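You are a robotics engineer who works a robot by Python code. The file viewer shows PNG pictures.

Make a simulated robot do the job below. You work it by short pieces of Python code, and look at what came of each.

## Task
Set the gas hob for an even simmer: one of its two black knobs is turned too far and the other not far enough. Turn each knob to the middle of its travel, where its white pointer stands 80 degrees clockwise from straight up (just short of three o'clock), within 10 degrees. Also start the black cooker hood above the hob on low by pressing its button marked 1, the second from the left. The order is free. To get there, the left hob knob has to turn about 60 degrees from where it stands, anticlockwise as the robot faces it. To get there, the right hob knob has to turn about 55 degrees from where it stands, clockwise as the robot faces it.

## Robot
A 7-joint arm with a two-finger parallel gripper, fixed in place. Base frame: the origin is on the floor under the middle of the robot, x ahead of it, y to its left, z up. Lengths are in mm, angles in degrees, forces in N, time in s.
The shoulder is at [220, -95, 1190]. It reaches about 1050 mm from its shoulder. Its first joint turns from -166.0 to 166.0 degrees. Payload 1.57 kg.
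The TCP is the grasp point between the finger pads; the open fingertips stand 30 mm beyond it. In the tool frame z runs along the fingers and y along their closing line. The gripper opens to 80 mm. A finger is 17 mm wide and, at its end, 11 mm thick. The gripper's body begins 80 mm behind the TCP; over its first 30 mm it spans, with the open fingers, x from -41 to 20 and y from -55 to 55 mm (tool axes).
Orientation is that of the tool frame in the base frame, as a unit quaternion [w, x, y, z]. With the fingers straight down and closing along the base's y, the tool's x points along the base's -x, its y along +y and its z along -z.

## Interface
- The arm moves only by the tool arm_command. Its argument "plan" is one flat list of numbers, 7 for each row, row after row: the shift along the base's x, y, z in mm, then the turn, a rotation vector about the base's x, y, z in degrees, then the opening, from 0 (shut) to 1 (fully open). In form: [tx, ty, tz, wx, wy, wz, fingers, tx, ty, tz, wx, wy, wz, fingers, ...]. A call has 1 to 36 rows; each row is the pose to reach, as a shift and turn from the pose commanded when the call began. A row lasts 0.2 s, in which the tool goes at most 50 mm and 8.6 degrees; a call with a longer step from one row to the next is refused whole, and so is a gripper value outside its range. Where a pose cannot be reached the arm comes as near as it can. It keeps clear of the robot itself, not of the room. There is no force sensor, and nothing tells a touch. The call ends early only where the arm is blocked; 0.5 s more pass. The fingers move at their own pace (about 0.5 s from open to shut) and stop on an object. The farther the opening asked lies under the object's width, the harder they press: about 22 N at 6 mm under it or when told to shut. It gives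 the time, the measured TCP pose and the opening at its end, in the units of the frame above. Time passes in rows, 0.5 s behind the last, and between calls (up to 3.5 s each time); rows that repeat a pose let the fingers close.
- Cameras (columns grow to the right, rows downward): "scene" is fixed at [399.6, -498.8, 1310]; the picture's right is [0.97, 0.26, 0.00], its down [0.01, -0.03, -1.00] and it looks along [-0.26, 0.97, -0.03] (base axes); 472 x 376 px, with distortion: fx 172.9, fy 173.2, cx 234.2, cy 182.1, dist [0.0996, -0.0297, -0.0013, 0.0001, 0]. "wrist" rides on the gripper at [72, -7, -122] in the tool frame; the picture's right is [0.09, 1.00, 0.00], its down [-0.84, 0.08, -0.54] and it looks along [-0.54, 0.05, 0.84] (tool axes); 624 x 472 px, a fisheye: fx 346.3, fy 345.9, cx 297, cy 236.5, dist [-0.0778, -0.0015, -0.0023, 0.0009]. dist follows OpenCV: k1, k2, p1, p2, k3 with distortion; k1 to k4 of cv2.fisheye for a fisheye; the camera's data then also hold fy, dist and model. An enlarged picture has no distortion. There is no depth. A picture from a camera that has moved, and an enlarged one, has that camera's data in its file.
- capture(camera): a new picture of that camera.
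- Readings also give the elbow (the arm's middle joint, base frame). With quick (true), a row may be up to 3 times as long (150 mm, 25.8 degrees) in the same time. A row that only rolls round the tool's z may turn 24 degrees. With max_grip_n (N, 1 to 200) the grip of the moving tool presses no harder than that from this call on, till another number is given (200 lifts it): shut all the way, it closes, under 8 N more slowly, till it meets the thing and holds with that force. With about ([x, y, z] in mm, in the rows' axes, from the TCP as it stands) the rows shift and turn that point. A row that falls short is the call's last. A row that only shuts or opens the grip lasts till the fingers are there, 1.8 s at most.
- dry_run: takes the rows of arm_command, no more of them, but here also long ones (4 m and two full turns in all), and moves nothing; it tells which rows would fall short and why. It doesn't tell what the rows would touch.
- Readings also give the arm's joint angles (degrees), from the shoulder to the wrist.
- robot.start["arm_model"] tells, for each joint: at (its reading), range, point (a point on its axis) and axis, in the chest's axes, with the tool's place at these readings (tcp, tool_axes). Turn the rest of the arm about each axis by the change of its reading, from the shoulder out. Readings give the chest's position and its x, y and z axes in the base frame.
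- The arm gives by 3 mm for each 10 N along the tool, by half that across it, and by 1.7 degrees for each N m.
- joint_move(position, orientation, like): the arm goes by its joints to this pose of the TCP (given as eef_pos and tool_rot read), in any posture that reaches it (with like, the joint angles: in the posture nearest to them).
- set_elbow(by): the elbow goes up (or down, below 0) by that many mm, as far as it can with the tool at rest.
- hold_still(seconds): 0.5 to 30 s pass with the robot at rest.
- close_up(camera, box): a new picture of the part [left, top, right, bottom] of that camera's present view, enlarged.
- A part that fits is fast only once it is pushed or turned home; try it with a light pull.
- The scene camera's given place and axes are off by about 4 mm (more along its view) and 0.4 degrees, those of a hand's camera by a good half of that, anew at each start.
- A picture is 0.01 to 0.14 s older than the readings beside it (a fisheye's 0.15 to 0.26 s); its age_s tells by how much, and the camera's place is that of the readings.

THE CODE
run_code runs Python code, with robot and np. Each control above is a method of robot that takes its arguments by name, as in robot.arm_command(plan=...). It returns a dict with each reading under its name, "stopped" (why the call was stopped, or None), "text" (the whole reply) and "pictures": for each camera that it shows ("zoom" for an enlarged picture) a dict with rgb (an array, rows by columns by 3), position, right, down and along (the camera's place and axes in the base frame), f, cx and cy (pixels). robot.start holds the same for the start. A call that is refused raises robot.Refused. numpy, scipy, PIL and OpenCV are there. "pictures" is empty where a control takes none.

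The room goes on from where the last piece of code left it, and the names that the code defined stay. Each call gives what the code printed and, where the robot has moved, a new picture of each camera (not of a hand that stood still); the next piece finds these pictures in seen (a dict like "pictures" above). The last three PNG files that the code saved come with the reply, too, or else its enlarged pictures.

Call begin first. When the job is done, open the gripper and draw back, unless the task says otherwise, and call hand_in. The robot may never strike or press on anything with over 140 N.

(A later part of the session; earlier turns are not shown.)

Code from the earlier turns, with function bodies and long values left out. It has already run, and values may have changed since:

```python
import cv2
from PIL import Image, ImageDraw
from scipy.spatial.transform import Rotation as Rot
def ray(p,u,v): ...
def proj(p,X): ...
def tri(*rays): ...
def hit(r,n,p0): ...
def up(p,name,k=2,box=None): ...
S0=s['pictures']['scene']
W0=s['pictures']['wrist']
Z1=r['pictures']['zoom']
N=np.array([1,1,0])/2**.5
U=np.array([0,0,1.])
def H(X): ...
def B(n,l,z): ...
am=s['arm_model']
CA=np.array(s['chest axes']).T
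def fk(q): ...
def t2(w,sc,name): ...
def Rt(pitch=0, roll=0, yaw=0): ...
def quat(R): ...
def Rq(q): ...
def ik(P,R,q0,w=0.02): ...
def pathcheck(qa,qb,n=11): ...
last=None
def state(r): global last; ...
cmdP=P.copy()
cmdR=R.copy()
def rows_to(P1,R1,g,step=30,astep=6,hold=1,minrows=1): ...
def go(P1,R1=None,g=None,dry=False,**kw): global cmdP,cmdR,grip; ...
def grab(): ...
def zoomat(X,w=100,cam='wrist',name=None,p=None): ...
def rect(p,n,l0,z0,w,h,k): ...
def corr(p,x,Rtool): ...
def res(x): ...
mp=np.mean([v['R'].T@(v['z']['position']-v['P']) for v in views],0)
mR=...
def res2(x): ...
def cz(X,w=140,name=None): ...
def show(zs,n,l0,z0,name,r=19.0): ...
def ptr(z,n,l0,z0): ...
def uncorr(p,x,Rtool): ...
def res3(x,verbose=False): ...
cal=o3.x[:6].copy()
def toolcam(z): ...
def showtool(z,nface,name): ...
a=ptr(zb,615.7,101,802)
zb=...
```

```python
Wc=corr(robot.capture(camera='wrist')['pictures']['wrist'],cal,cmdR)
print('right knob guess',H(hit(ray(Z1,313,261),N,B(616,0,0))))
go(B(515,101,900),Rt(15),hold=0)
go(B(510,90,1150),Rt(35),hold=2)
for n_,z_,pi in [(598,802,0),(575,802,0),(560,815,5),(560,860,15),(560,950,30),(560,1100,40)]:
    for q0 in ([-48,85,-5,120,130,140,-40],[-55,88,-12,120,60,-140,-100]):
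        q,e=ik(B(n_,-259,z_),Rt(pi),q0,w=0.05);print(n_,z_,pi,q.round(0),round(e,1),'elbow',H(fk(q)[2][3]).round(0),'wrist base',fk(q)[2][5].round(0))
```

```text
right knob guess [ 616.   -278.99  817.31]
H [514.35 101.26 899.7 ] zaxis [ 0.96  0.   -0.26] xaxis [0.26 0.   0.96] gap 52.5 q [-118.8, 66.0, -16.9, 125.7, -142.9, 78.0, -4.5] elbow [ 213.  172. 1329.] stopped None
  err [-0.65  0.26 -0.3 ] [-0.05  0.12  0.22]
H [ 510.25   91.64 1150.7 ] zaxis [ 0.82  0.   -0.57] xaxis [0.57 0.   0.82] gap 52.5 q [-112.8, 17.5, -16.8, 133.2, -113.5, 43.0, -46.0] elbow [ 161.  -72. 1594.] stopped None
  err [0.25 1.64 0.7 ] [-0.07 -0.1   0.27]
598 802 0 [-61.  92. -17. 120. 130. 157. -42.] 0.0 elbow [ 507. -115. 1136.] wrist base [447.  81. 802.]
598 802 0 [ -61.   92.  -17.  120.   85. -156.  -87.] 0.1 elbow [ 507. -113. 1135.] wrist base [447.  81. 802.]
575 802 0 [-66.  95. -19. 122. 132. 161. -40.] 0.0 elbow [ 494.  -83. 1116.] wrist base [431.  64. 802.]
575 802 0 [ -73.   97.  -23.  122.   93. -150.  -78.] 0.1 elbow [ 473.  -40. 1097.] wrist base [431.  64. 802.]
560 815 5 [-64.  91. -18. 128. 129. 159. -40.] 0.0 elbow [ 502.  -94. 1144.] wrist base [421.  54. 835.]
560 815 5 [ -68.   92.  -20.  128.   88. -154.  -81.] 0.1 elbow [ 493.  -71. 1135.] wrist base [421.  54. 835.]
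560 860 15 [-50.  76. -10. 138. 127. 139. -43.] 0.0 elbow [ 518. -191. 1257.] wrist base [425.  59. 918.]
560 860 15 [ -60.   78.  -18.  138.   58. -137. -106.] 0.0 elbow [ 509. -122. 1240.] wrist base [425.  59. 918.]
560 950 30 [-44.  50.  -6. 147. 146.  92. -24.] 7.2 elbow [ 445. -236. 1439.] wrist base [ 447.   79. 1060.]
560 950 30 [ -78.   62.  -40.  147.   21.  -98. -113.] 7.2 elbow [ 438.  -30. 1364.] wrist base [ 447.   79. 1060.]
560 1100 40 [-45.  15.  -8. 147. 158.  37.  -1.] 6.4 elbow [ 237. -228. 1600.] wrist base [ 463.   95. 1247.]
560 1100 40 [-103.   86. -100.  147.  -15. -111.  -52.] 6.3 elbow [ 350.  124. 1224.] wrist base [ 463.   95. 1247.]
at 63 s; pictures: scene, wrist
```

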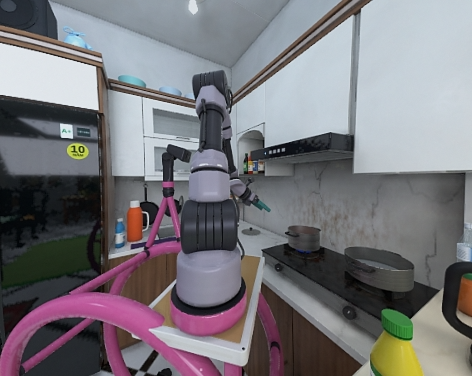

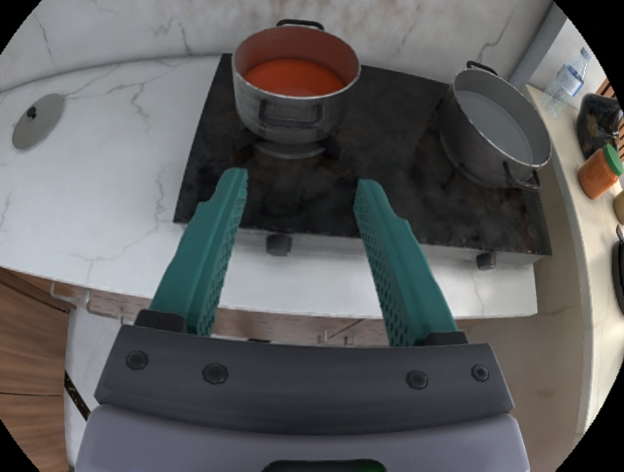

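```python
qf,e=ik(B(560,-150,940),Rt(25),[-75,65,-20,135,45,-110,-120],w=0.05);print(qf,e)
WP=[last['joint angles'],[-95,20,-15,125,-100,20,-50],[-92,20,-15,125,-25,-20,-85],[-88,30,-15,128,35,-50,-120],qf]
for a,b in zip(WP[:-1],WP[1:]):
    pathcheck(a,b,5);print()
```

```text
[ -80.02   57.1   -19.01  146.42   43.72  -96.76 -127.59] 0.026744102020144427
0.0 tip [ 534.   90. 1134.] cam [ 450.   97. 1280.] wr [ 325.   89. 1280.] el [ 162.  -73. 1592.]
0.25 tip [ 553.   81. 1125.] cam [ 479.   86. 1276.] wr [ 354.   81. 1284.] el [ 175.  -75. 1590.]
0.5 tip [ 572.   72. 1118.] cam [ 507.   73. 1273.] wr [ 382.   71. 1288.] el [ 189.  -78. 1588.]
0.75 tip [ 592.   63. 1112.] cam [ 535.   58. 1271.] wr [ 411.   58. 1292.] el [ 202.  -82. 1586.]
1.0 tip [ 612.   53. 1109.] cam [ 562.   42. 1270.] wr [ 439.   42. 1296.] el [ 215.  -88. 1584.]

0.0 tip [ 612.   53. 1109.] cam [ 562.   42. 1270.] wr [ 439.   42. 1296.] el [ 215.  -88. 1584.]
0.25 tip [ 590.   72. 1091.] cam [ 561.   41. 1254.] wr [ 442.   37. 1296.] el [ 217.  -90. 1584.]
0.5 tip [ 579.  101. 1089.] cam [ 561.   45. 1247.] wr [ 446.   33. 1296.] el [ 219.  -92. 1584.]
0.75 tip [ 583.  130. 1105.] cam [ 565.   47. 1250.] wr [ 449.   28. 1296.] el [ 220.  -93. 1584.]
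1.0 tip [ 603.  149. 1134.] cam [ 571.   44. 1262.] wr [ 452.   23. 1296.] el [ 222.  -95. 1584.]

0.0 tip [ 603.  149. 1134.] cam [ 571.   44. 1262.] wr [ 452.   23. 1296.] el [ 222.  -95. 1584.]
0.25 tip [ 624.  141. 1127.] cam [ 578.   33. 1248.] wr [ 456.   17. 1274.] el [ 236.  -85. 1576.]
0.5 tip [ 649.  120. 1122.] cam [ 584.   16. 1237.] wr [ 459.   11. 1252.] el [ 250.  -76. 1567.]
0.75 tip [ 674.   86. 1116.] cam [ 587.   -7. 1227.] wr [ 462.    3. 1231.] el [ 265.  -68. 1557.]
1.0 tip [ 693.   38. 1110.] cam [ 585.  -32. 1218.] wr [ 463.   -5. 1210.] el [ 279.  -60. 1546.]

0.0 tip [ 693.   38. 1110.] cam [ 585.  -32. 1218.] wr [ 463.   -5. 1210.] el [ 279.  -60. 1546.]
0.25 tip [ 681.  -15. 1051.] cam [ 570.  -64. 1167.] wr [ 448.  -39. 1150.] el [ 315.  -41. 1514.]
0.5 tip [ 659.  -66. 1001.] cam [ 546.  -94. 1124.] wr [ 424.  -76. 1101.] el [ 350.  -27. 1478.]
0.75 tip [ 627. -111.  960.] cam [ 516. -121. 1087.] wr [ 393. -114. 1062.] el [ 382.  -17. 1437.]
1.0 tip [ 587. -150.  927.] cam [ 480. -143. 1057.] wr [ 356. -150. 1035.] el [ 411.  -13. 1393.]
at 63 s; pictures: none, as the robot has not moved
```

```python
for q0 in ([-95,20,-15,125,-25,-50,-85],[-95,20,-15,125,-100,-50,0],[-95,20,-15,125,0,50,-100]):
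    q,e=ik(B(530,40,1130),Rt(85),q0,w=0.1);print(q.round(0),e)
def jm(q):
    global cmdP,cmdR
    p,R_,_=fk(q);R_=Rot.from_matrix(R_).as_matrix()
    r=robot.joint_move(position=p.tolist(),orientation=quat(R_),like=[float(x) for x in q])
    cmdP=p;cmdR=R_;state(r);return r
q,e=ik(B(530,40,1130),Rt(85),[-95,20,-15,125,-100,-50,0],w=0.1)
pathcheck(last['joint angles'],q,6)
```

```text
[ -76.   20.    2.  113.  -18.   50. -158.] 0.5364951105923907
[-114.   26.  -47.  113. -142.  -54.   25.] 0.2255316463627211
[ -82.   20.   -6.  113.  -14.   50. -161.] 0.23543288003910845
0.0 tip [ 534.   90. 1134.] cam [ 450.   97. 1280.] wr [ 325.   89. 1280.] el [ 162.  -73. 1592.]
0.2 tip [ 551.  131. 1120.] cam [ 489.  109. 1274.] wr [ 366.   87. 1289.] el [ 169.  -64. 1587.]
0.4 tip [ 556.  148. 1106.] cam [ 522.  113. 1267.] wr [ 406.   80. 1300.] el [ 176.  -55. 1582.]
0.6 tip [ 552.  139. 1095.] cam [ 551.  105. 1260.] wr [ 444.   69. 1315.] el [ 183.  -46. 1577.]
0.8 tip [ 543.  102. 1090.] cam [ 574.   84. 1255.] wr [ 479.   56. 1333.] el [ 188.  -38. 1572.]
1.0 tip [ 533.   40. 1100.] cam [ 591.   47. 1258.] wr [ 510.   40. 1354.] el [ 194.  -30. 1566.]
at 63 s; pictures: none, as the robot has not moved
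```

```python
qa=[-98,19,-12,123,-65,45,-100];qb=[-82,20,-6,113,-14,50,-158]
pathcheck(last['joint angles'],qa,4);pathcheck(qa,qb,4)
jm(qa);jm(qb)
Wd=corr(robot.capture(camera='wrist')['pictures']['wrist'],cal,cmdR);up(Wd,'w.png',2)
```

```text
0.0 tip [ 534.   90. 1134.] cam [ 450.   97. 1280.] wr [ 325.   89. 1280.] el [ 162.  -73. 1592.]
0.33 tip [ 548.   52. 1127.] cam [ 480.   82. 1278.] wr [ 355.   90. 1290.] el [ 176.  -76. 1591.]
0.67 tip [ 552.   23. 1117.] cam [ 508.   68. 1273.] wr [ 386.   87. 1300.] el [ 189.  -80. 1589.]
1.0 tip [ 548.    7. 1105.] cam [ 532.   55. 1266.] wr [ 417.   80. 1311.] el [ 202.  -86. 1587.]
0.0 tip [ 548.    7. 1105.] cam [ 532.   55. 1266.] wr [ 417.   80. 1311.] el [ 202.  -86. 1587.]
0.33 tip [ 539.    2. 1095.] cam [ 552.   45. 1258.] wr [ 448.   70. 1324.] el [ 215.  -94. 1586.]
0.67 tip [ 531.   14. 1091.] cam [ 571.   40. 1253.] wr [ 479.   57. 1337.] el [ 228. -104. 1585.]
1.0 tip [ 530.   39. 1097.] cam [ 589.   42. 1255.] wr [ 508.   40. 1352.] el [ 239. -115. 1584.]
H [ 534.57   15.7  1128.4 ] zaxis [ 0.52 -0.29 -0.81] xaxis [ 0.84 -0.03  0.55] gap 52.5 q [-97.1, 18.8, -10.9, 123.3, -66.0, 45.2, -99.2] elbow [ 203.  -86. 1588.] stopped None
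H [ 528.21   39.74 1128.2 ] zaxis [ 0.09 -0.   -1.  ] xaxis [ 0.99 -0.06  0.09] gap 52.5 q [-80.0, 19.7, -3.6, 113.3, -15.3, 49.8, -156.6] elbow [ 239. -118. 1586.] stopped None
at 67 s; pictures: scene, wrist, w.png
```

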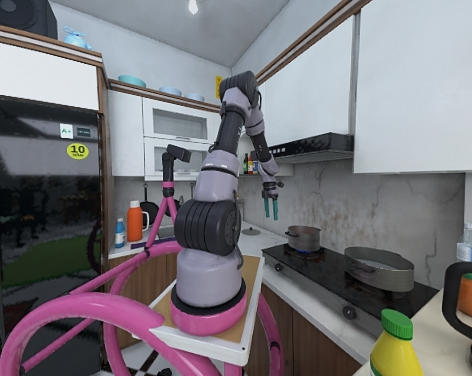

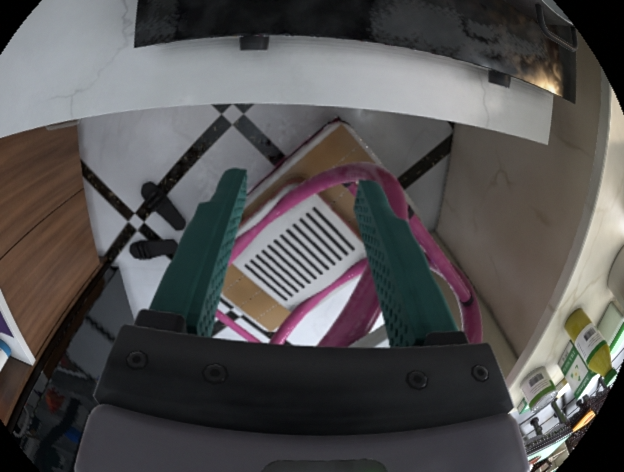

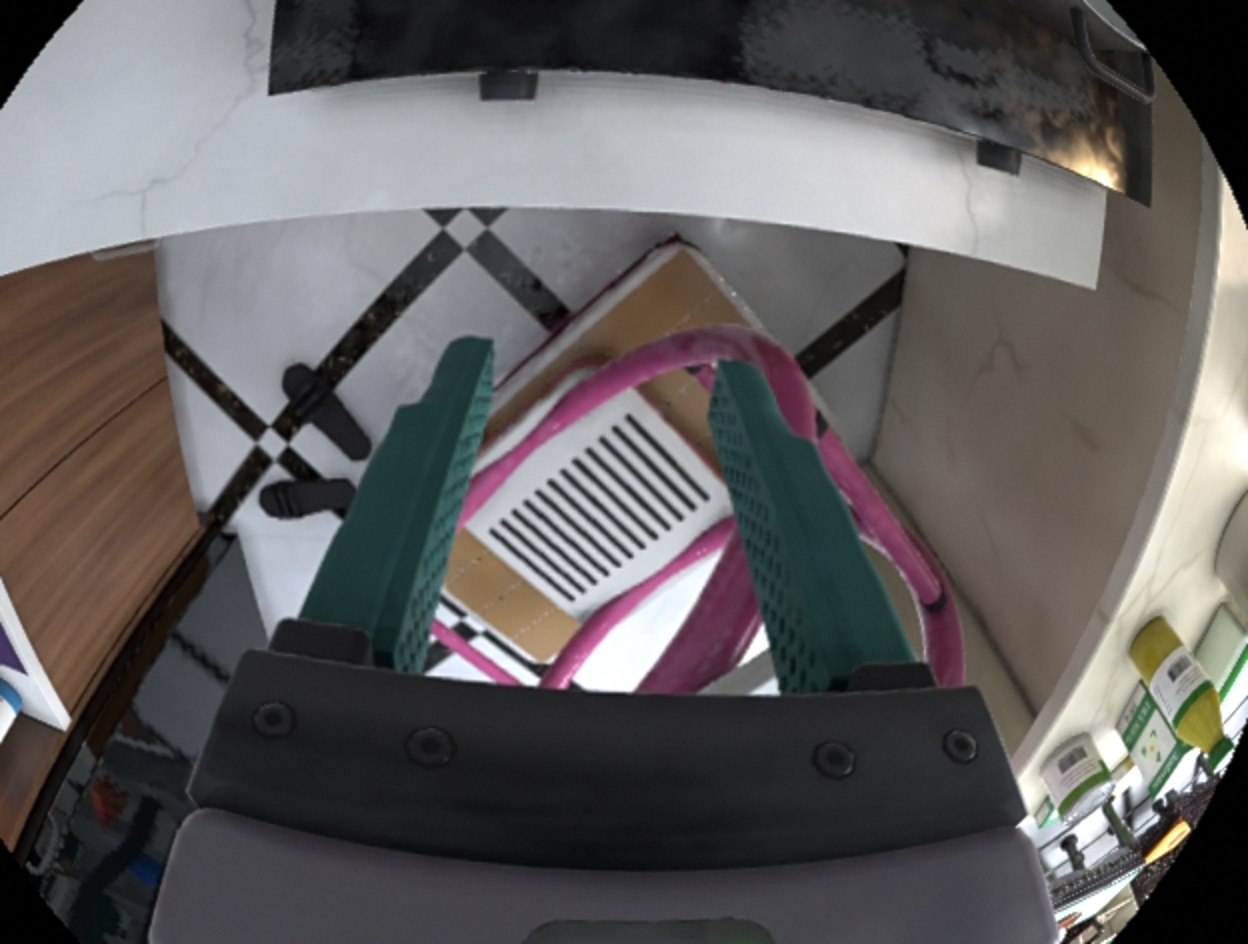

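```python
X,e=tri(ray(Wd,822/2,425/2),ray(S0,822/3,1035/3));print('clamp',X,H(X),e)
wp=np.array([(480,490),(560,410),(640,360),(720,342),(770,360),(795,400),(822,425),(880,515),(935,600)])/2
tt=np.linspace(0,len(wp)-1,200);wu=np.interp(tt,range(len(wp)),wp[:,0]);wv=np.interp(tt,range(len(wp)),wp[:,1])
rs=[ray(Wd,u,v) for u,v in zip(wu,wv)]
for sp in [(783,905),(800,950),(815,1000),(825,1050),(830,1110)]:
    r_=ray(S0,sp[0]/3,sp[1]/3);c=[tri(r_,w) for w in rs];k=int(np.argmin([x[1][0] for x in c]));print(sp,c[k][0].round(0),H(c[k][0]).round(0),round(c[k][1][0],1),round(tt[k],1))
print('R face',H(hit(ray(Wd,997/2,171/2),U,[0,0,804])),'L face',H(hit(ray(Wd,508/2,100/2),U,[0,0,804])))
print('hob top edge',H(hit(ray(Wd,600/2,72/2),U,[0,0,843])))
print('side edge',H(hit(ray(Wd,1190/2,400/2),U,[0,0,885])))
```

```text
clamp [371.83 138.69 725.73] [ 360.99 -164.85  725.73] [0.46948290945169074, 0.4694829094516027]
(783, 905) [310. 292. 755.] [426. -13. 755.] 0.0 2.3
(800, 950) [337. 264. 718.] [424. -52. 718.] 0.4 2.8
(815, 1000) [367.  74. 818.] [ 312. -207.  818.] 0.0 7.2
(825, 1050) [372. 190. 662.] [ 397. -128.  662.] 0.8 4.0
(830, 1110) [374. 169. 613.] [ 384. -145.  613.] 4.4 4.0
R face [ 613.79 -257.82  804.  ] L face [618.23  99.18 804.  ]
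hob top edge [634.3   40.98 843.  ]
side edge [ 479.94 -480.7   885.  ]
at 67 s; pictures: none, as the robot has not moved
```

```python
def Rk(pi,th): return Rot.from_rotvec(N*np.radians(th)).as_matrix()@Rt(pi)
q=[-50,35,-5,125,10,-30,-150]
for (n_,z_,pi,ro) in [(600,1100,70,40),(600,1020,55,30),(590,940,40,20),(575,860,25,10),(570,825,15,0),(598,808,15,0)]:
    q,e=ik(B(n_,-258,z_),Rt(pi,ro),q,w=0.1);print(n_,z_,pi,q.round(0),round(e,1),'elbow',H(fk(q)[2][3]).round(0),'wrist base',fk(q)[2][5].round(0))
    if z_==1020: qm=q.copy()
for th in (-10,45):
    R_=Rk(15,th);q,e=ik(B(621,-258,802)-22*R_[:,2],R_,q,w=0.1);print(th,q.round(0),round(e,1),'elbow',H(fk(q)[2][3]).round(0),'wrist base',fk(q)[2][5].round(0))
q1=[-62,22,-5,122,-5,0,-145]
pathcheck(last['joint angles'],q1,4);pathcheck(q1,qm,5)
```

```text
600 1100 70 [ -44.   18.   -5.  125.    5.   21. -159.] 0.2 elbow [ 257. -228. 1592.] wrist base [ 552.  187. 1311.]
600 1020 55 [ -35.   27.    6.  136.    2.  -20. -148.] 0.2 elbow [ 316. -260. 1560.] wrist base [ 515.  151. 1204.]
590 940 40 [ -35.   44.    5.  142.   14.  -65. -147.] 0.3 elbow [ 416. -280. 1472.] wrist base [ 478.  113. 1085.]
575 860 25 [ -29.   68.    8.  138.   26. -108. -148.] 0.3 elbow [ 490. -336. 1316.] wrist base [445.  80. 955.]
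570 825 15 [ -24.   80.   10.  133.   31. -130. -152.] 0.1 elbow [ 496. -374. 1224.] wrist base [432.  67. 883.]
598 808 15 [ -27.   81.    9.  128.   29. -124. -153.] 0.0 elbow [ 503. -355. 1221.] wrist base [452.  87. 866.]
-10 [ -29.   81.    9.  127.   36. -126. -159.] 0.0 elbow [ 508. -336. 1220.] wrist base [445.  96. 865.]
45 [ -16.   83.   11.  124.    5. -117. -120.] 0.2 elbow [ 473. -428. 1203.] wrist base [485.  56. 847.]
0.0 tip [ 530.   38. 1098.] cam [ 588.   41. 1256.] wr [ 507.   38. 1352.] el [ 241. -120. 1585.]
0.33 tip [ 589.    1. 1084.] cam [ 620.  -11. 1249.] wr [ 524.  -14. 1330.] el [ 255. -134. 1582.]
0.67 tip [ 641.  -44. 1079.] cam [ 643.  -68. 1246.] wr [ 534.  -68. 1310.] el [ 269. -150. 1580.]
1.0 tip [ 684.  -96. 1084.] cam [ 654. -128. 1246.] wr [ 536. -122. 1290.] el [ 280. -168. 1577.]
0.0 tip [ 684.  -96. 1084.] cam [ 654. -128. 1246.] wr [ 536. -122. 1290.] el [ 280. -168. 1577.]
0.25 tip [ 674. -141. 1058.] cam [ 644. -172. 1221.] wr [ 527. -160. 1265.] el [ 293. -188. 1573.]
0.5 tip [ 659. -183. 1035.] cam [ 628. -214. 1197.] wr [ 512. -196. 1242.] el [ 304. -210. 1569.]
0.75 tip [ 640. -222. 1014.] cam [ 608. -253. 1176.] wr [ 493. -229. 1222.] el [ 311. -234. 1564.]
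1.0 tip [ 617. -258.  995.] cam [ 584. -288. 1158.] wr [ 471. -258. 1204.] el [ 316. -260. 1560.]
at 67 s; pictures: none, as the robot has not moved
```

```python
X,e=tri(ray(W0,803/2,284/2),ray(Z1,345,120));print('handle',H(X),e)
qm,e=ik(B(585,-258,1080),Rt(55,30),[-40,22,2,138,2,-20,-148],w=0.1);print(qm,e)
q1=[-62,17,-5,125,-5,12,-148]
pathcheck(last['joint angles'],q1,4);pathcheck(q1,qm,5)
jm(q1);jm(qm)
```

```text
handle [ 699.67 -258.33  953.29] [10.800633244343592, 10.800633244343574]
[ -32.87   17.04    7.58  137.26   -3.5   -10.5  -146.59] 0.14150030387721488
0.0 tip [ 530.   38. 1098.] cam [ 588.   41. 1256.] wr [ 507.   38. 1352.] el [ 241. -120. 1585.]
0.33 tip [ 569.   -6. 1090.] cam [ 609.  -18. 1253.] wr [ 517.  -18. 1339.] el [ 245. -140. 1588.]
0.67 tip [ 603.  -56. 1087.] cam [ 620.  -79. 1253.] wr [ 518.  -74. 1327.] el [ 248. -159. 1591.]
1.0 tip [ 630. -111. 1089.] cam [ 622. -141. 1255.] wr [ 512. -128. 1315.] el [ 247. -178. 1593.]
0.0 tip [ 630. -111. 1089.] cam [ 622. -141. 1255.] wr [ 512. -128. 1315.] el [ 247. -178. 1593.]
0.25 tip [ 628. -151. 1078.] cam [ 614. -181. 1243.] wr [ 504. -164. 1300.] el [ 252. -197. 1593.]
0.5 tip [ 623. -189. 1069.] cam [ 603. -220. 1233.] wr [ 491. -198. 1287.] el [ 254. -216. 1593.]
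0.75 tip [ 614. -225. 1061.] cam [ 587. -255. 1225.] wr [ 475. -230. 1275.] el [ 254. -234. 1593.]
1.0 tip [ 602. -258. 1055.] cam [ 569. -288. 1218.] wr [ 456. -258. 1264.] el [ 251. -253. 1593.]
H [ 617.09 -112.64 1115.8 ] zaxis [ 0.46  0.07 -0.88] xaxis [ 0.84 -0.36  0.41] gap 52.5 q [-62.3, 16.8, -5.4, 125.2, -3.7, 11.8, -149.4] elbow [ 247. -176. 1594.] stopped None
H [ 586.05 -258.66 1079.3 ] zaxis [ 0.57  0.   -0.82] xaxis [ 0.71 -0.5   0.49] gap 52.5 q [-32.8, 16.9, 7.6, 137.2, -4.4, -9.9, -146.3] elbow [ 252. -251. 1593.] stopped None
at 70 s; pictures: scene, wrist
```

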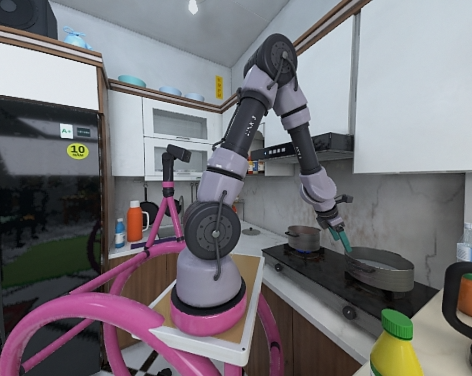

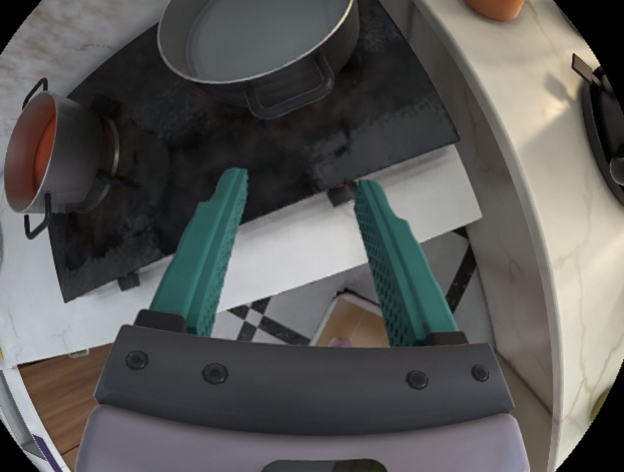

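```python
jm(ik(B(585,-258,1010),Rt(50,25),[-42,28,-3,138,8,-32,-145],w=0.1)[0])
o=go(B(585,-258,930),Rt(40,15),dry=True)
if 'every row' in o['text']:
    go(B(585,-258,930),Rt(40,15),step=15,astep=3,hold=2)
o=go(B(572,-258,860),Rt(27,10),dry=True)
o=go(B(572,-258,830),Rt(18,0),dry=True)
```

```text
H [ 585.48 -258.24 1010.  ] zaxis [ 0.64 -0.   -0.77] xaxis [ 0.69 -0.43  0.58] gap 52.5 q [-40.5, 28.2, -1.2, 141.0, 0.9, -34.0, -143.2] elbow [ 330. -240. 1551.] stopped None
every row is in reach
H [ 584.49 -258.94  930.6 ] zaxis [ 0.77  0.01 -0.64] xaxis [ 0.62 -0.26  0.74] gap 52.5 q [-42.1, 46.0, -3.7, 142.3, 11.7, -68.7, -143.6] elbow [ 427. -241. 1463.] stopped None
  err [-0.51 -0.94  0.6 ] [0.28 0.17 0.09]
every row is in reach
every row is in reach
at 73 s; pictures: scene, wrist
```

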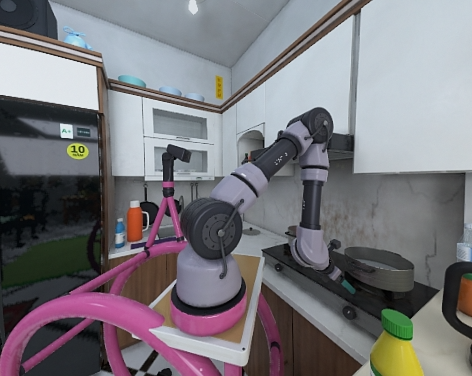

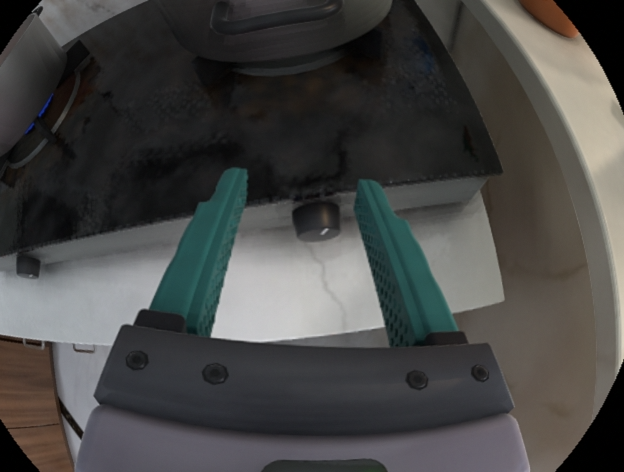

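```python
KR=B(616,-258,802)
VRr=[cz(KR,140)]
go(B(572,-258,860),Rt(27,10),step=15,astep=3,hold=3);VRr.append(cz(KR,160))
go(B(572,-258,822),Rt(18,0),step=10,astep=3,hold=3);VRr.append(cz(KR,200,'a.png'))
for z in VRr: print(ptr(z,615.7,-258,802))
show(VRr,615.7,-258,801.8,'m.png',17.8)
zs=zoomat(B(450,-258,880),150,cam='scene',name='b.png')
```

```text
H [ 571.63 -258.52  858.9 ] zaxis [ 0.89 -0.   -0.46] xaxis [ 0.45 -0.17  0.88] gap 52.5 q [-38.1, 66.2, -0.1, 139.4, 28.0, -107.4, -138.8] elbow [ 498. -272. 1330.] stopped None
  err [-0.37 -0.52 -1.1 ] [-0.01  0.04 -0.03]
H [ 571.7  -258.16  822.5 ] zaxis [ 0.95  0.   -0.31] xaxis [0.31 0.   0.95] gap 52.5 q [-34.5, 77.6, 2.4, 133.2, 36.5, -127.7, -141.8] elbow [ 515. -298. 1245.] stopped None
  err [-0.3  -0.16  0.5 ] [-0.01 -0.03  0.06]
(24.0, 12.2, (-264.7, 814.6))
(25.0, 11.4, (-265.4, 813.0))
(25.1, 11.2, (-265.5, 812.5))
at 76 s; pictures: scene, wrist, a.png, m.png, b.png
```

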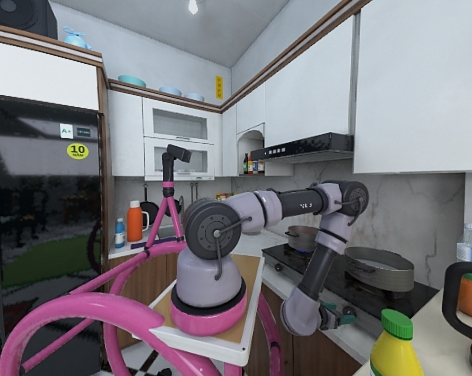

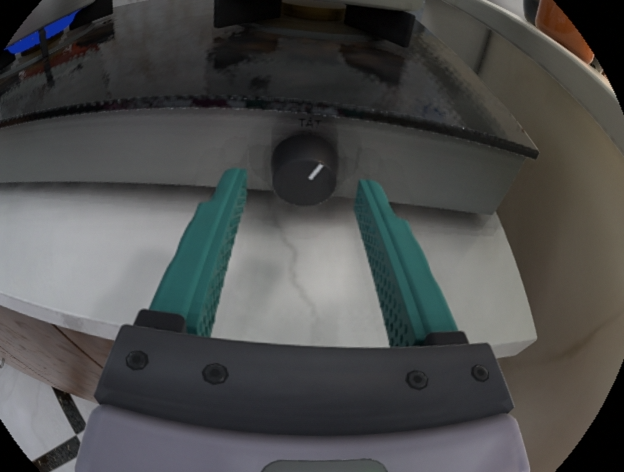

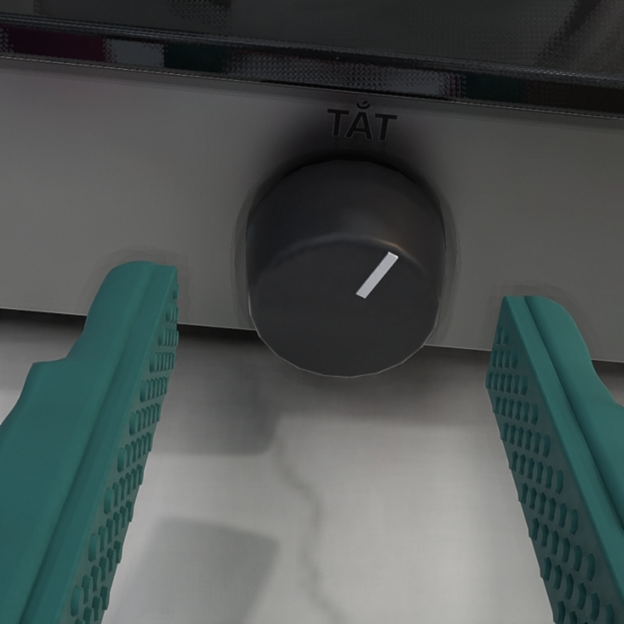

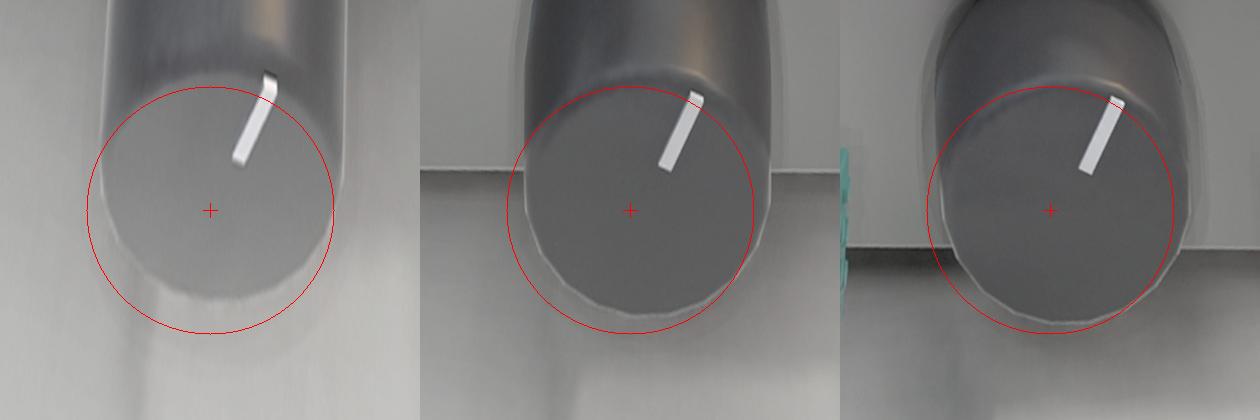

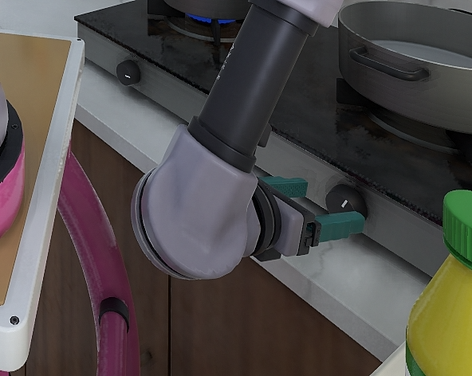

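```python
def axes(q):
    R=np.eye(3);out=[]
    for i in range(7):
        a=np.array(am['axis'][i]);a=a/np.linalg.norm(a);out.append(CA@R@a)
        R=R@Rot.from_rotvec(a*np.radians(q[i]-am['at'][i])).as_matrix()
    return out
q=last['joint angles'];wc=fk(q)[2][5];a6=axes(q)[5]
print('wrist',H(wc),'axis6',H(a6),proj(zs,[wc,wc+50*a6,wc-50*a6]),np.linalg.norm(wc-zs['position']),zs['f'])
KR=B(616.3,-260.3,801.8)
def grasp(pi,th,back=0):
    R_=Rk(pi,th);return KR+6*N-24.5*R_[:,2]-back*N,R_
for th in (-20,35):
    P_,R_=grasp(13,th);q,e=ik(P_,R_,q,w=0.1);print(th,H(P_),q.round(0),round(e,1),'wrist',H(fk(q)[2][5]).round(0),fk(q)[2][5].round(0),H(axes(q)[5]))
    go(P_,R_,dry=True)
go(*grasp(13,-20,22),dry=True)
```

```text
wrist [ 356.59 -258.45  891.69] axis6 [ 0.31  0.68 -0.66] [[175.78 218.21]
 [159.91 222.42]
 [194.   213.39]] 706.4473587376569 578.0
-20 [ 598.43 -258.42  806.98] [ -39.   81.    2.  126.   49. -134. -154.] 0.1 wrist [ 379. -241.  855.] [439.  98. 855.] [ 0.4   0.56 -0.72]
every row is in reach
35 [ 598.43 -263.46  806.31] [ -25.   82.    5.  125.   19. -126. -116.] 0.1 wrist [ 379. -292.  848.] [475.  61. 848.] [ 0.31  0.81 -0.49]
every row is in reach
every row is in reach
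at 76 s; pictures: scene, wrist
```

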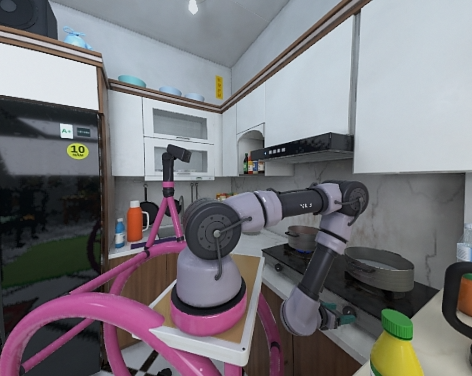

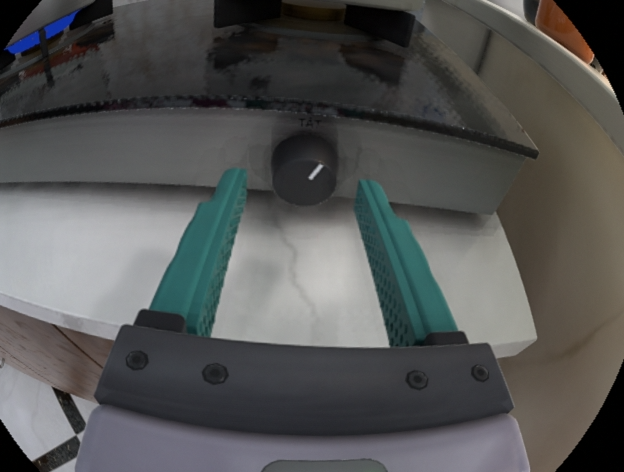

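```python
go(*grasp(14,0,16),step=6,astep=2,hold=2)
go(*grasp(14,0,0),step=4,hold=3)
zb=cz(KR,220,'a.png');print(ptr(zb,616.3,-260,802))
def relknob(z,ang):
    # knob centre minus the tool axis point, using the mean mount and the commanded pose
    q=dict(z);Pm=cmdP;q.update(position=Pm+cmdR@mp,right=cmdR@mR[:,0],down=cmdR@mR[:,1],along=cmdR@mR[:,2]);q=corr(q,cal,cmdR)
    a,ln,(l_,z_)=ptr(q,616.3,-260.3,801.8)
    return q,a,(l_+11.9*np.sin(np.radians(a)),z_-11.9*np.cos(np.radians(a)))
qq,a,c=relknob(zb,25);print(a,c)
show([zb,qq],616.3,-260.3,801.8,'m.png',17.8)
zs=zoomat(B(480,-258,860),140,cam='scene',name='b.png')
```

```text
H [ 582.73 -260.    807.1 ] zaxis [ 0.97  0.   -0.24] xaxis [ 0.24 -0.    0.97] gap 52.5 q [-32.3, 81.4, 3.7, 128.9, 37.4, -132.6, -140.7] elbow [ 513. -315. 1215.] stopped None
  err [ 0.2   0.3  -0.63] [0.13 0.13 0.07]
H [ 597.86 -260.57  808.2 ] zaxis [ 0.97 -0.   -0.24] xaxis [ 0.24 -0.    0.97] gap 52.5 q [-34.1, 80.3, 2.8, 127.2, 36.5, -128.9, -141.0] elbow [ 514. -303. 1226.] stopped None
  err [-0.67 -0.27  0.47] [ 0.08  0.01 -0.03]
(25.2, 11.2, (-263.6, 812.3))
25.1 (np.float64(-259.5520268693299), np.float64(801.3237312917674))
at 79 s; pictures: scene, wrist, a.png, m.png, b.png
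```

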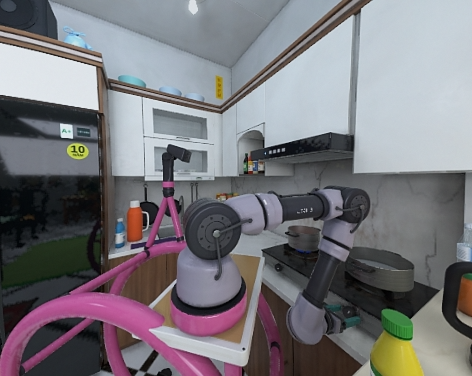

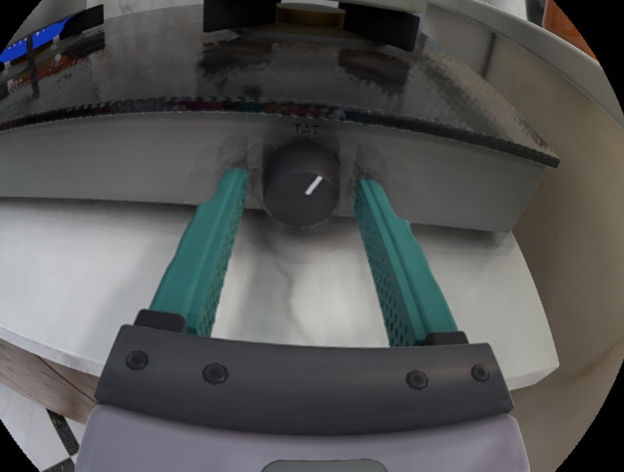

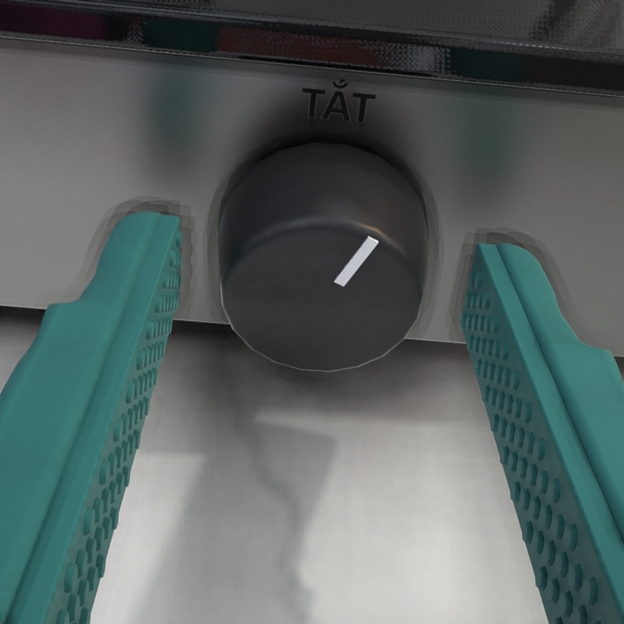

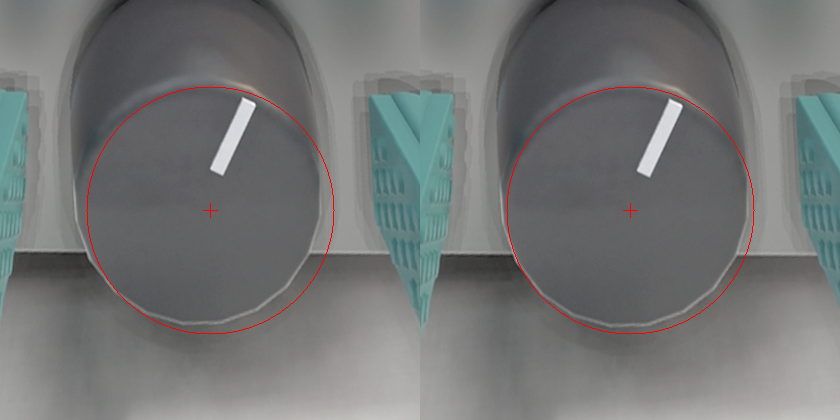

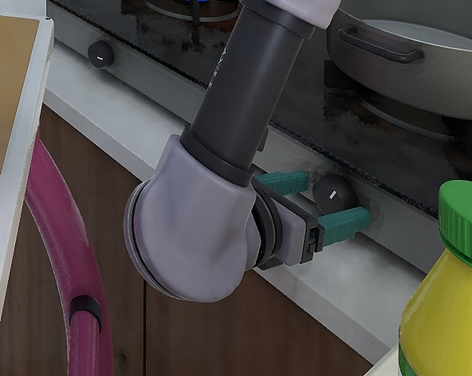

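```python
KR=B(616.3,-259.6,802.0)
go(*grasp(14,0,0),hold=1)
go(cmdP,g=0.0,hold=4)
if 32<last['finger_gap']<42:
    go(*grasp(14,27.5,0),astep=3.5,hold=2)
zb=cz(KR,220,'a.png');print(ptr(zb,616.3,-260,802))
zs=zoomat(B(480,-258,860),140,cam='scene',name='b.png')
```

```text
H [ 598.64 -260.22  807.9 ] zaxis [ 0.97  0.   -0.24] xaxis [ 0.24 -0.    0.97] gap 52.5 q [-34.2, 80.4, 2.8, 127.2, 36.6, -128.8, -141.0] elbow [ 514. -303. 1226.] stopped None
  err [ 0.11 -0.62 -0.03] [0.13 0.13 0.07]
H [ 598.42 -260.71  807.8 ] zaxis [ 0.97  0.   -0.24] xaxis [ 0.24 -0.01  0.97] gap 36.9 q [-34.2, 80.3, 2.8, 127.2, 36.6, -128.7, -141.0] elbow [ 514. -303. 1226.] stopped None
  err [-0.1  -1.11 -0.13] [ 0.16  0.22 -0.05]
H [ 598.28 -263.96  806.3 ] zaxis [ 0.97  0.11 -0.22] xaxis [ 0.24 -0.45  0.86] gap 36.9 q [-26.6, 81.2, 4.7, 125.9, 21.4, -125.5, -122.3] elbow [ 503. -356. 1218.] stopped None
  err [-0.24 -1.63 -0.96] [ 0.04  0.14 -0.31]
(52.7, 11.2, (-270.3, 808.5))
at 83 s; pictures: scene, wrist, a.png, b.png
```

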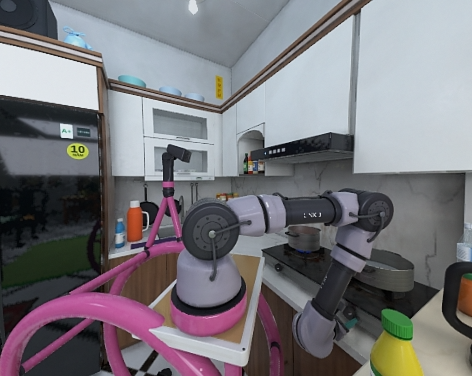

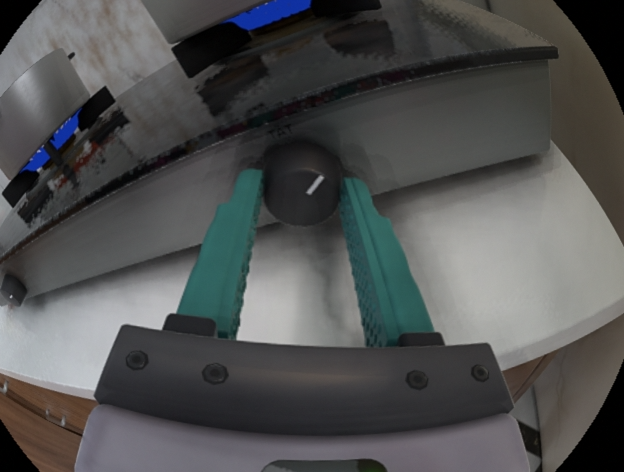

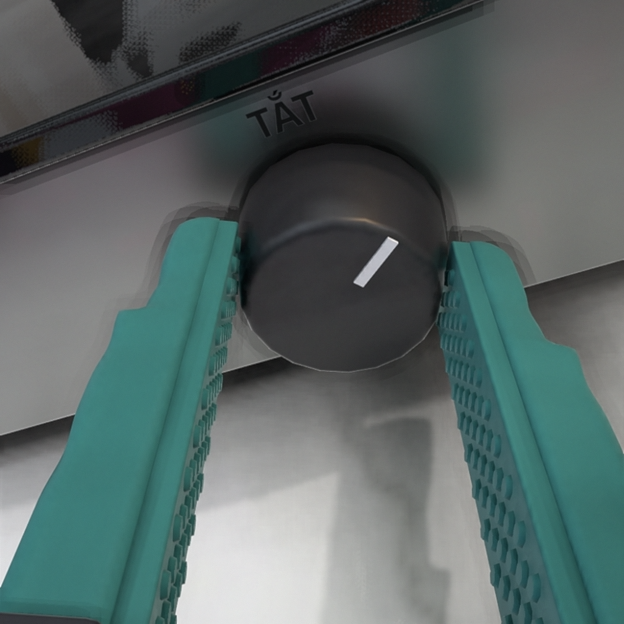

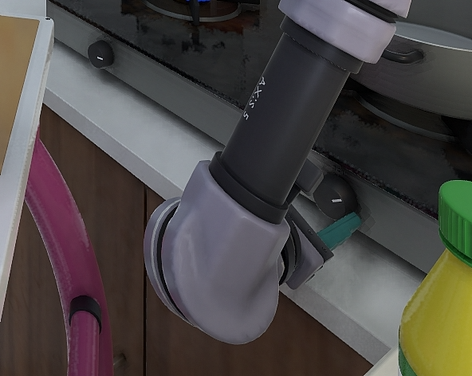

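```python
go(cmdP,g=0.65,hold=3)
KR=B(616.3,-260.0,801.8)
go(*grasp(14,-3,0),astep=4,hold=2)
zb=cz(KR,220);qq,a,c=relknob(zb,52);print(a,c)
if abs(c[0]+260)<2 and abs(c[1]-801.8)<2.5:
    go(cmdP,g=0.0,hold=4)
    go(*grasp(14,-3+(80-a),0),astep=3.5,hold=2)
zb=cz(KR,220,'a.png');print(ptr(zb,616.3,-260,802))
```

```text
H [ 597.86 -262.55  807.3 ] zaxis [ 0.97  0.11 -0.22] xaxis [ 0.24 -0.45  0.86] gap 51.9 q [-26.7, 81.1, 4.7, 126.0, 21.4, -125.4, -122.3] elbow [ 499. -358. 1219.] stopped None
  err [-0.67 -0.21  0.04] [ 0.09  0.33 -0.16]
H [ 598.64 -260.22  808.1 ] zaxis [ 0.97 -0.01 -0.24] xaxis [0.24 0.05 0.97] gap 51.9 q [-35.5, 80.2, 2.2, 127.2, 38.5, -129.0, -142.7] elbow [ 521. -294. 1223.] stopped None
  err [ 0.11 -0.53  0.38] [-0.06  0.15  0.11]
53.2 (np.float64(-259.97129668571006), np.float64(801.3716191776646))
H [ 598.42 -259.72  808.1 ] zaxis [ 0.97 -0.01 -0.24] xaxis [0.24 0.05 0.97] gap 37.3 q [-35.5, 80.2, 2.2, 127.2, 38.4, -128.9, -142.6] elbow [ 521. -294. 1223.] stopped None
  err [-0.1  -0.03  0.38] [0.1  0.23 0.24]
H [ 599.56 -263.11  806.1 ] zaxis [ 0.97  0.1  -0.22] xaxis [ 0.24 -0.39  0.89] gap 37.3 q [-28.1, 80.8, 3.8, 126.0, 23.2, -125.7, -124.3] elbow [ 505. -348. 1218.] stopped None
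  err [ 1.03 -0.72 -1.12] [0.07 0.14 0.15]
(79.7, 11.1, (-271.8, 804.1))
at 90 s; pictures: scene, wrist, a.png
```

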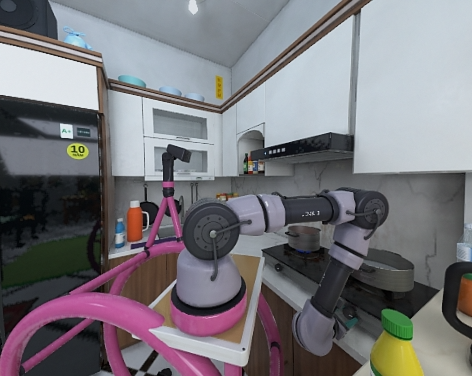

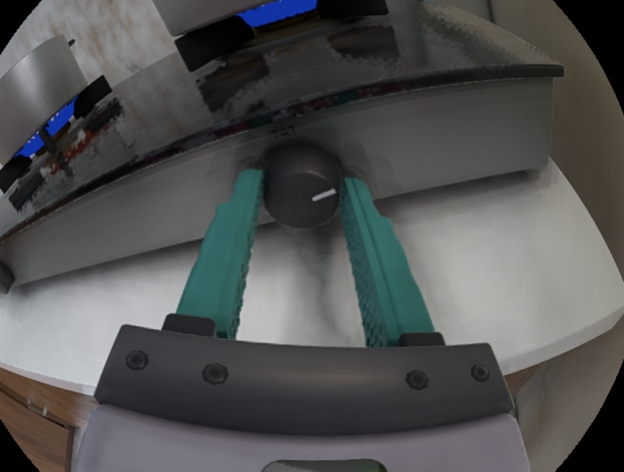

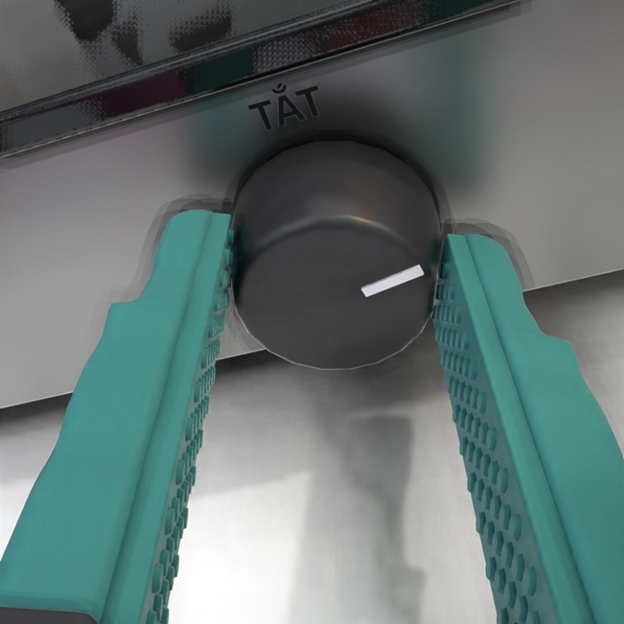

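```python
go(cmdP,g=0.7,hold=3)
go(*grasp(14,20,18),step=5,hold=0)
go(B(573,-260,824),Rt(18,5),step=8,astep=3,hold=3)
zb=cz(KR,200,'a.png');print(ptr(zb,616.3,-260,802));show([zb],616.3,-260,801.8,'m.png',17.8)
```

```text
H [ 598.35 -263.19  807.1 ] zaxis [ 0.97  0.1  -0.22] xaxis [ 0.25 -0.39  0.89] gap 56.3 q [-28.1, 80.8, 3.9, 126.1, 23.2, -125.7, -124.3] elbow [ 505. -350. 1220.] stopped None
  err [-0.17 -0.79 -0.12] [0.01 0.29 0.18]
H [ 581.03 -262.41  808.8 ] zaxis [ 0.97  0.08 -0.23] xaxis [ 0.24 -0.33  0.91] gap 56.3 q [-27.4, 81.5, 4.3, 128.4, 26.0, -129.7, -127.2] elbow [ 506. -351. 1214.] stopped None
  err [ 0.5  -0.38  1.43] [-0.    0.15  0.02]
H [ 572.97 -260.85  824.1 ] zaxis [ 0.95  0.01 -0.31] xaxis [ 0.31 -0.09  0.95] gap 56.3 q [-33.2, 77.1, 3.0, 133.3, 34.6, -126.3, -138.5] elbow [ 514. -308. 1248.] stopped None
  err [-0.03 -0.85  0.1 ] [0.01 0.15 0.27]
(79.9, 11.0, (-271.4, 802.3))
at 95 s; pictures: scene, wrist, a.png, m.png
```

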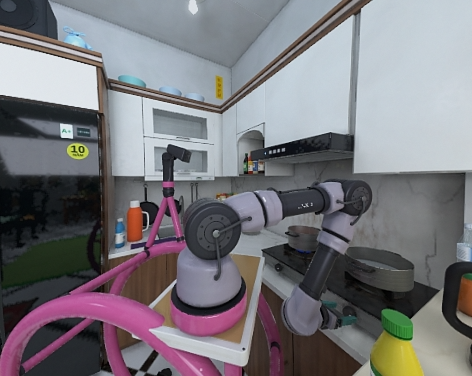

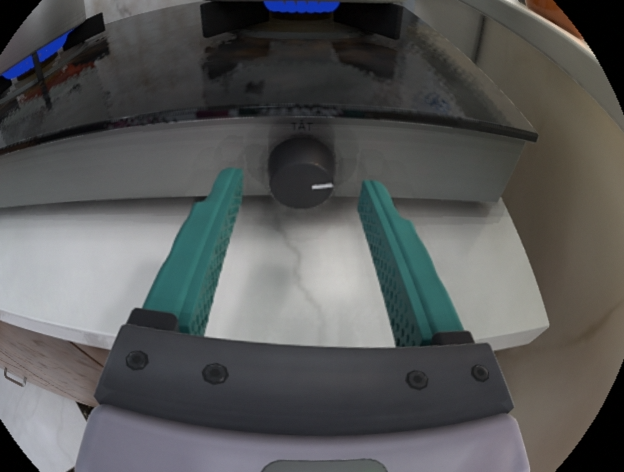

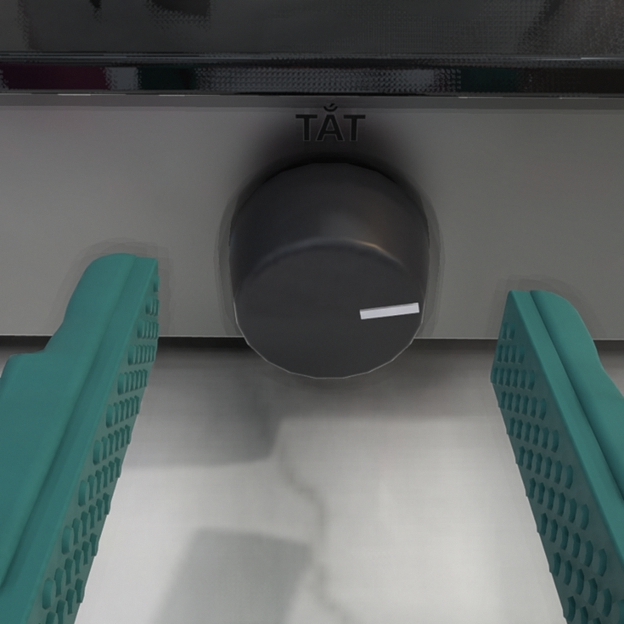

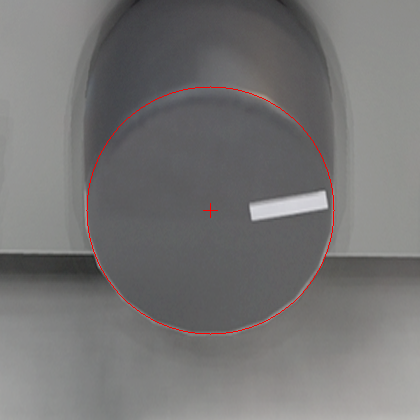

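```python
go(B(572,-258,860),Rt(27,10),step=15,astep=3,hold=0)
go(B(585,-258,930),Rt(40,15),step=15,astep=3,hold=0)
go(B(585,-258,1010),Rt(50,25),1.0,step=15,astep=3,hold=1)
qe=[-62,12,-5,128,-5,15,-148]
pathcheck(last['joint angles'],qm,3);pathcheck(qm,qe,4)
jm(qm);jm(qe)
robot.hold_still(seconds=3)
zl=zoomat(B(616,101,802),40,cam='scene');zr=zoomat(B(616,-260,802),40,cam='scene');zh=zoomat(B(653,175,1461),50,cam='scene')
Image.fromarray(np.hstack([z['rgb'] for z in (zl,zr,zh)])).save('m.png')
zo=robot.close_up(camera='scene',box=[250,205,450,355])['pictures']['zoom'];Image.fromarray(zo['rgb']).save('o.png')
```

```text
H [ 572.47 -258.09  859.2 ] zaxis [ 0.89  0.01 -0.45] xaxis [ 0.45 -0.17  0.88] gap 56.3 q [-38.2, 66.4, -0.2, 139.2, 28.0, -107.6, -138.5] elbow [ 502. -275. 1328.] stopped None
  err [ 0.47 -0.09 -0.8 ] [ 0.1  -0.01  0.29]
H [ 585.91 -258.8   929.6 ] zaxis [ 0.77 -0.   -0.64] xaxis [ 0.62 -0.26  0.74] gap 56.3 q [-43.5, 46.2, -4.8, 142.3, 12.1, -69.1, -143.0] elbow [ 431. -235. 1462.] stopped None
  err [ 0.91 -0.8  -0.4 ] [-0.01 -0.14  0.02]
H [ 585.91 -259.08 1010.8 ] zaxis [ 0.64 -0.   -0.77] xaxis [ 0.69 -0.42  0.58] gap 80.1 q [-42.6, 28.1, -3.7, 141.0, -1.3, -34.0, -141.1] elbow [ 332. -235. 1555.] stopped None
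  err [ 0.91 -1.08  0.8 ] [-0.16 -0.16  0.14]
0.0 tip [ 603. -259.  988.] cam [ 558. -283. 1148.] wr [ 439. -259. 1183.] el [ 328. -236. 1554.]
0.5 tip [ 605. -259. 1020.] cam [ 566. -286. 1181.] wr [ 450. -259. 1222.] el [ 291. -248. 1575.]
1.0 tip [ 602. -258. 1055.] cam [ 569. -288. 1218.] wr [ 456. -258. 1264.] el [ 251. -253. 1593.]
0.0 tip [ 602. -258. 1055.] cam [ 569. -288. 1218.] wr [ 456. -258. 1264.] el [ 251. -253. 1593.]
0.33 tip [ 608. -213. 1071.] cam [ 584. -244. 1234.] wr [ 472. -219. 1286.] el [ 242. -228. 1598.]
0.67 tip [ 608. -166. 1089.] cam [ 593. -198. 1254.] wr [ 483. -178. 1311.] el [ 229. -206. 1602.]
1.0 tip [ 602. -116. 1110.] cam [ 595. -150. 1275.] wr [ 487. -135. 1337.] el [ 213. -189. 1606.]
H [ 585.63 -258.8  1079.7 ] zaxis [ 0.57 -0.   -0.82] xaxis [ 0.71 -0.5   0.49] gap 80.1 q [-35.8, 16.8, 4.3, 137.3, -8.2, -10.2, -141.5] elbow [ 247. -245. 1594.] stopped None
H [ 587.54 -119.29 1137.  ] zaxis [ 0.45  0.08 -0.89] xaxis [ 0.83 -0.4   0.39] gap 80.1 q [-59.9, 11.9, -2.8, 128.3, -7.0, 14.7, -146.0] elbow [ 215. -191. 1606.] stopped None
at 106 s; pictures: scene, wrist, m.png, o.png
```

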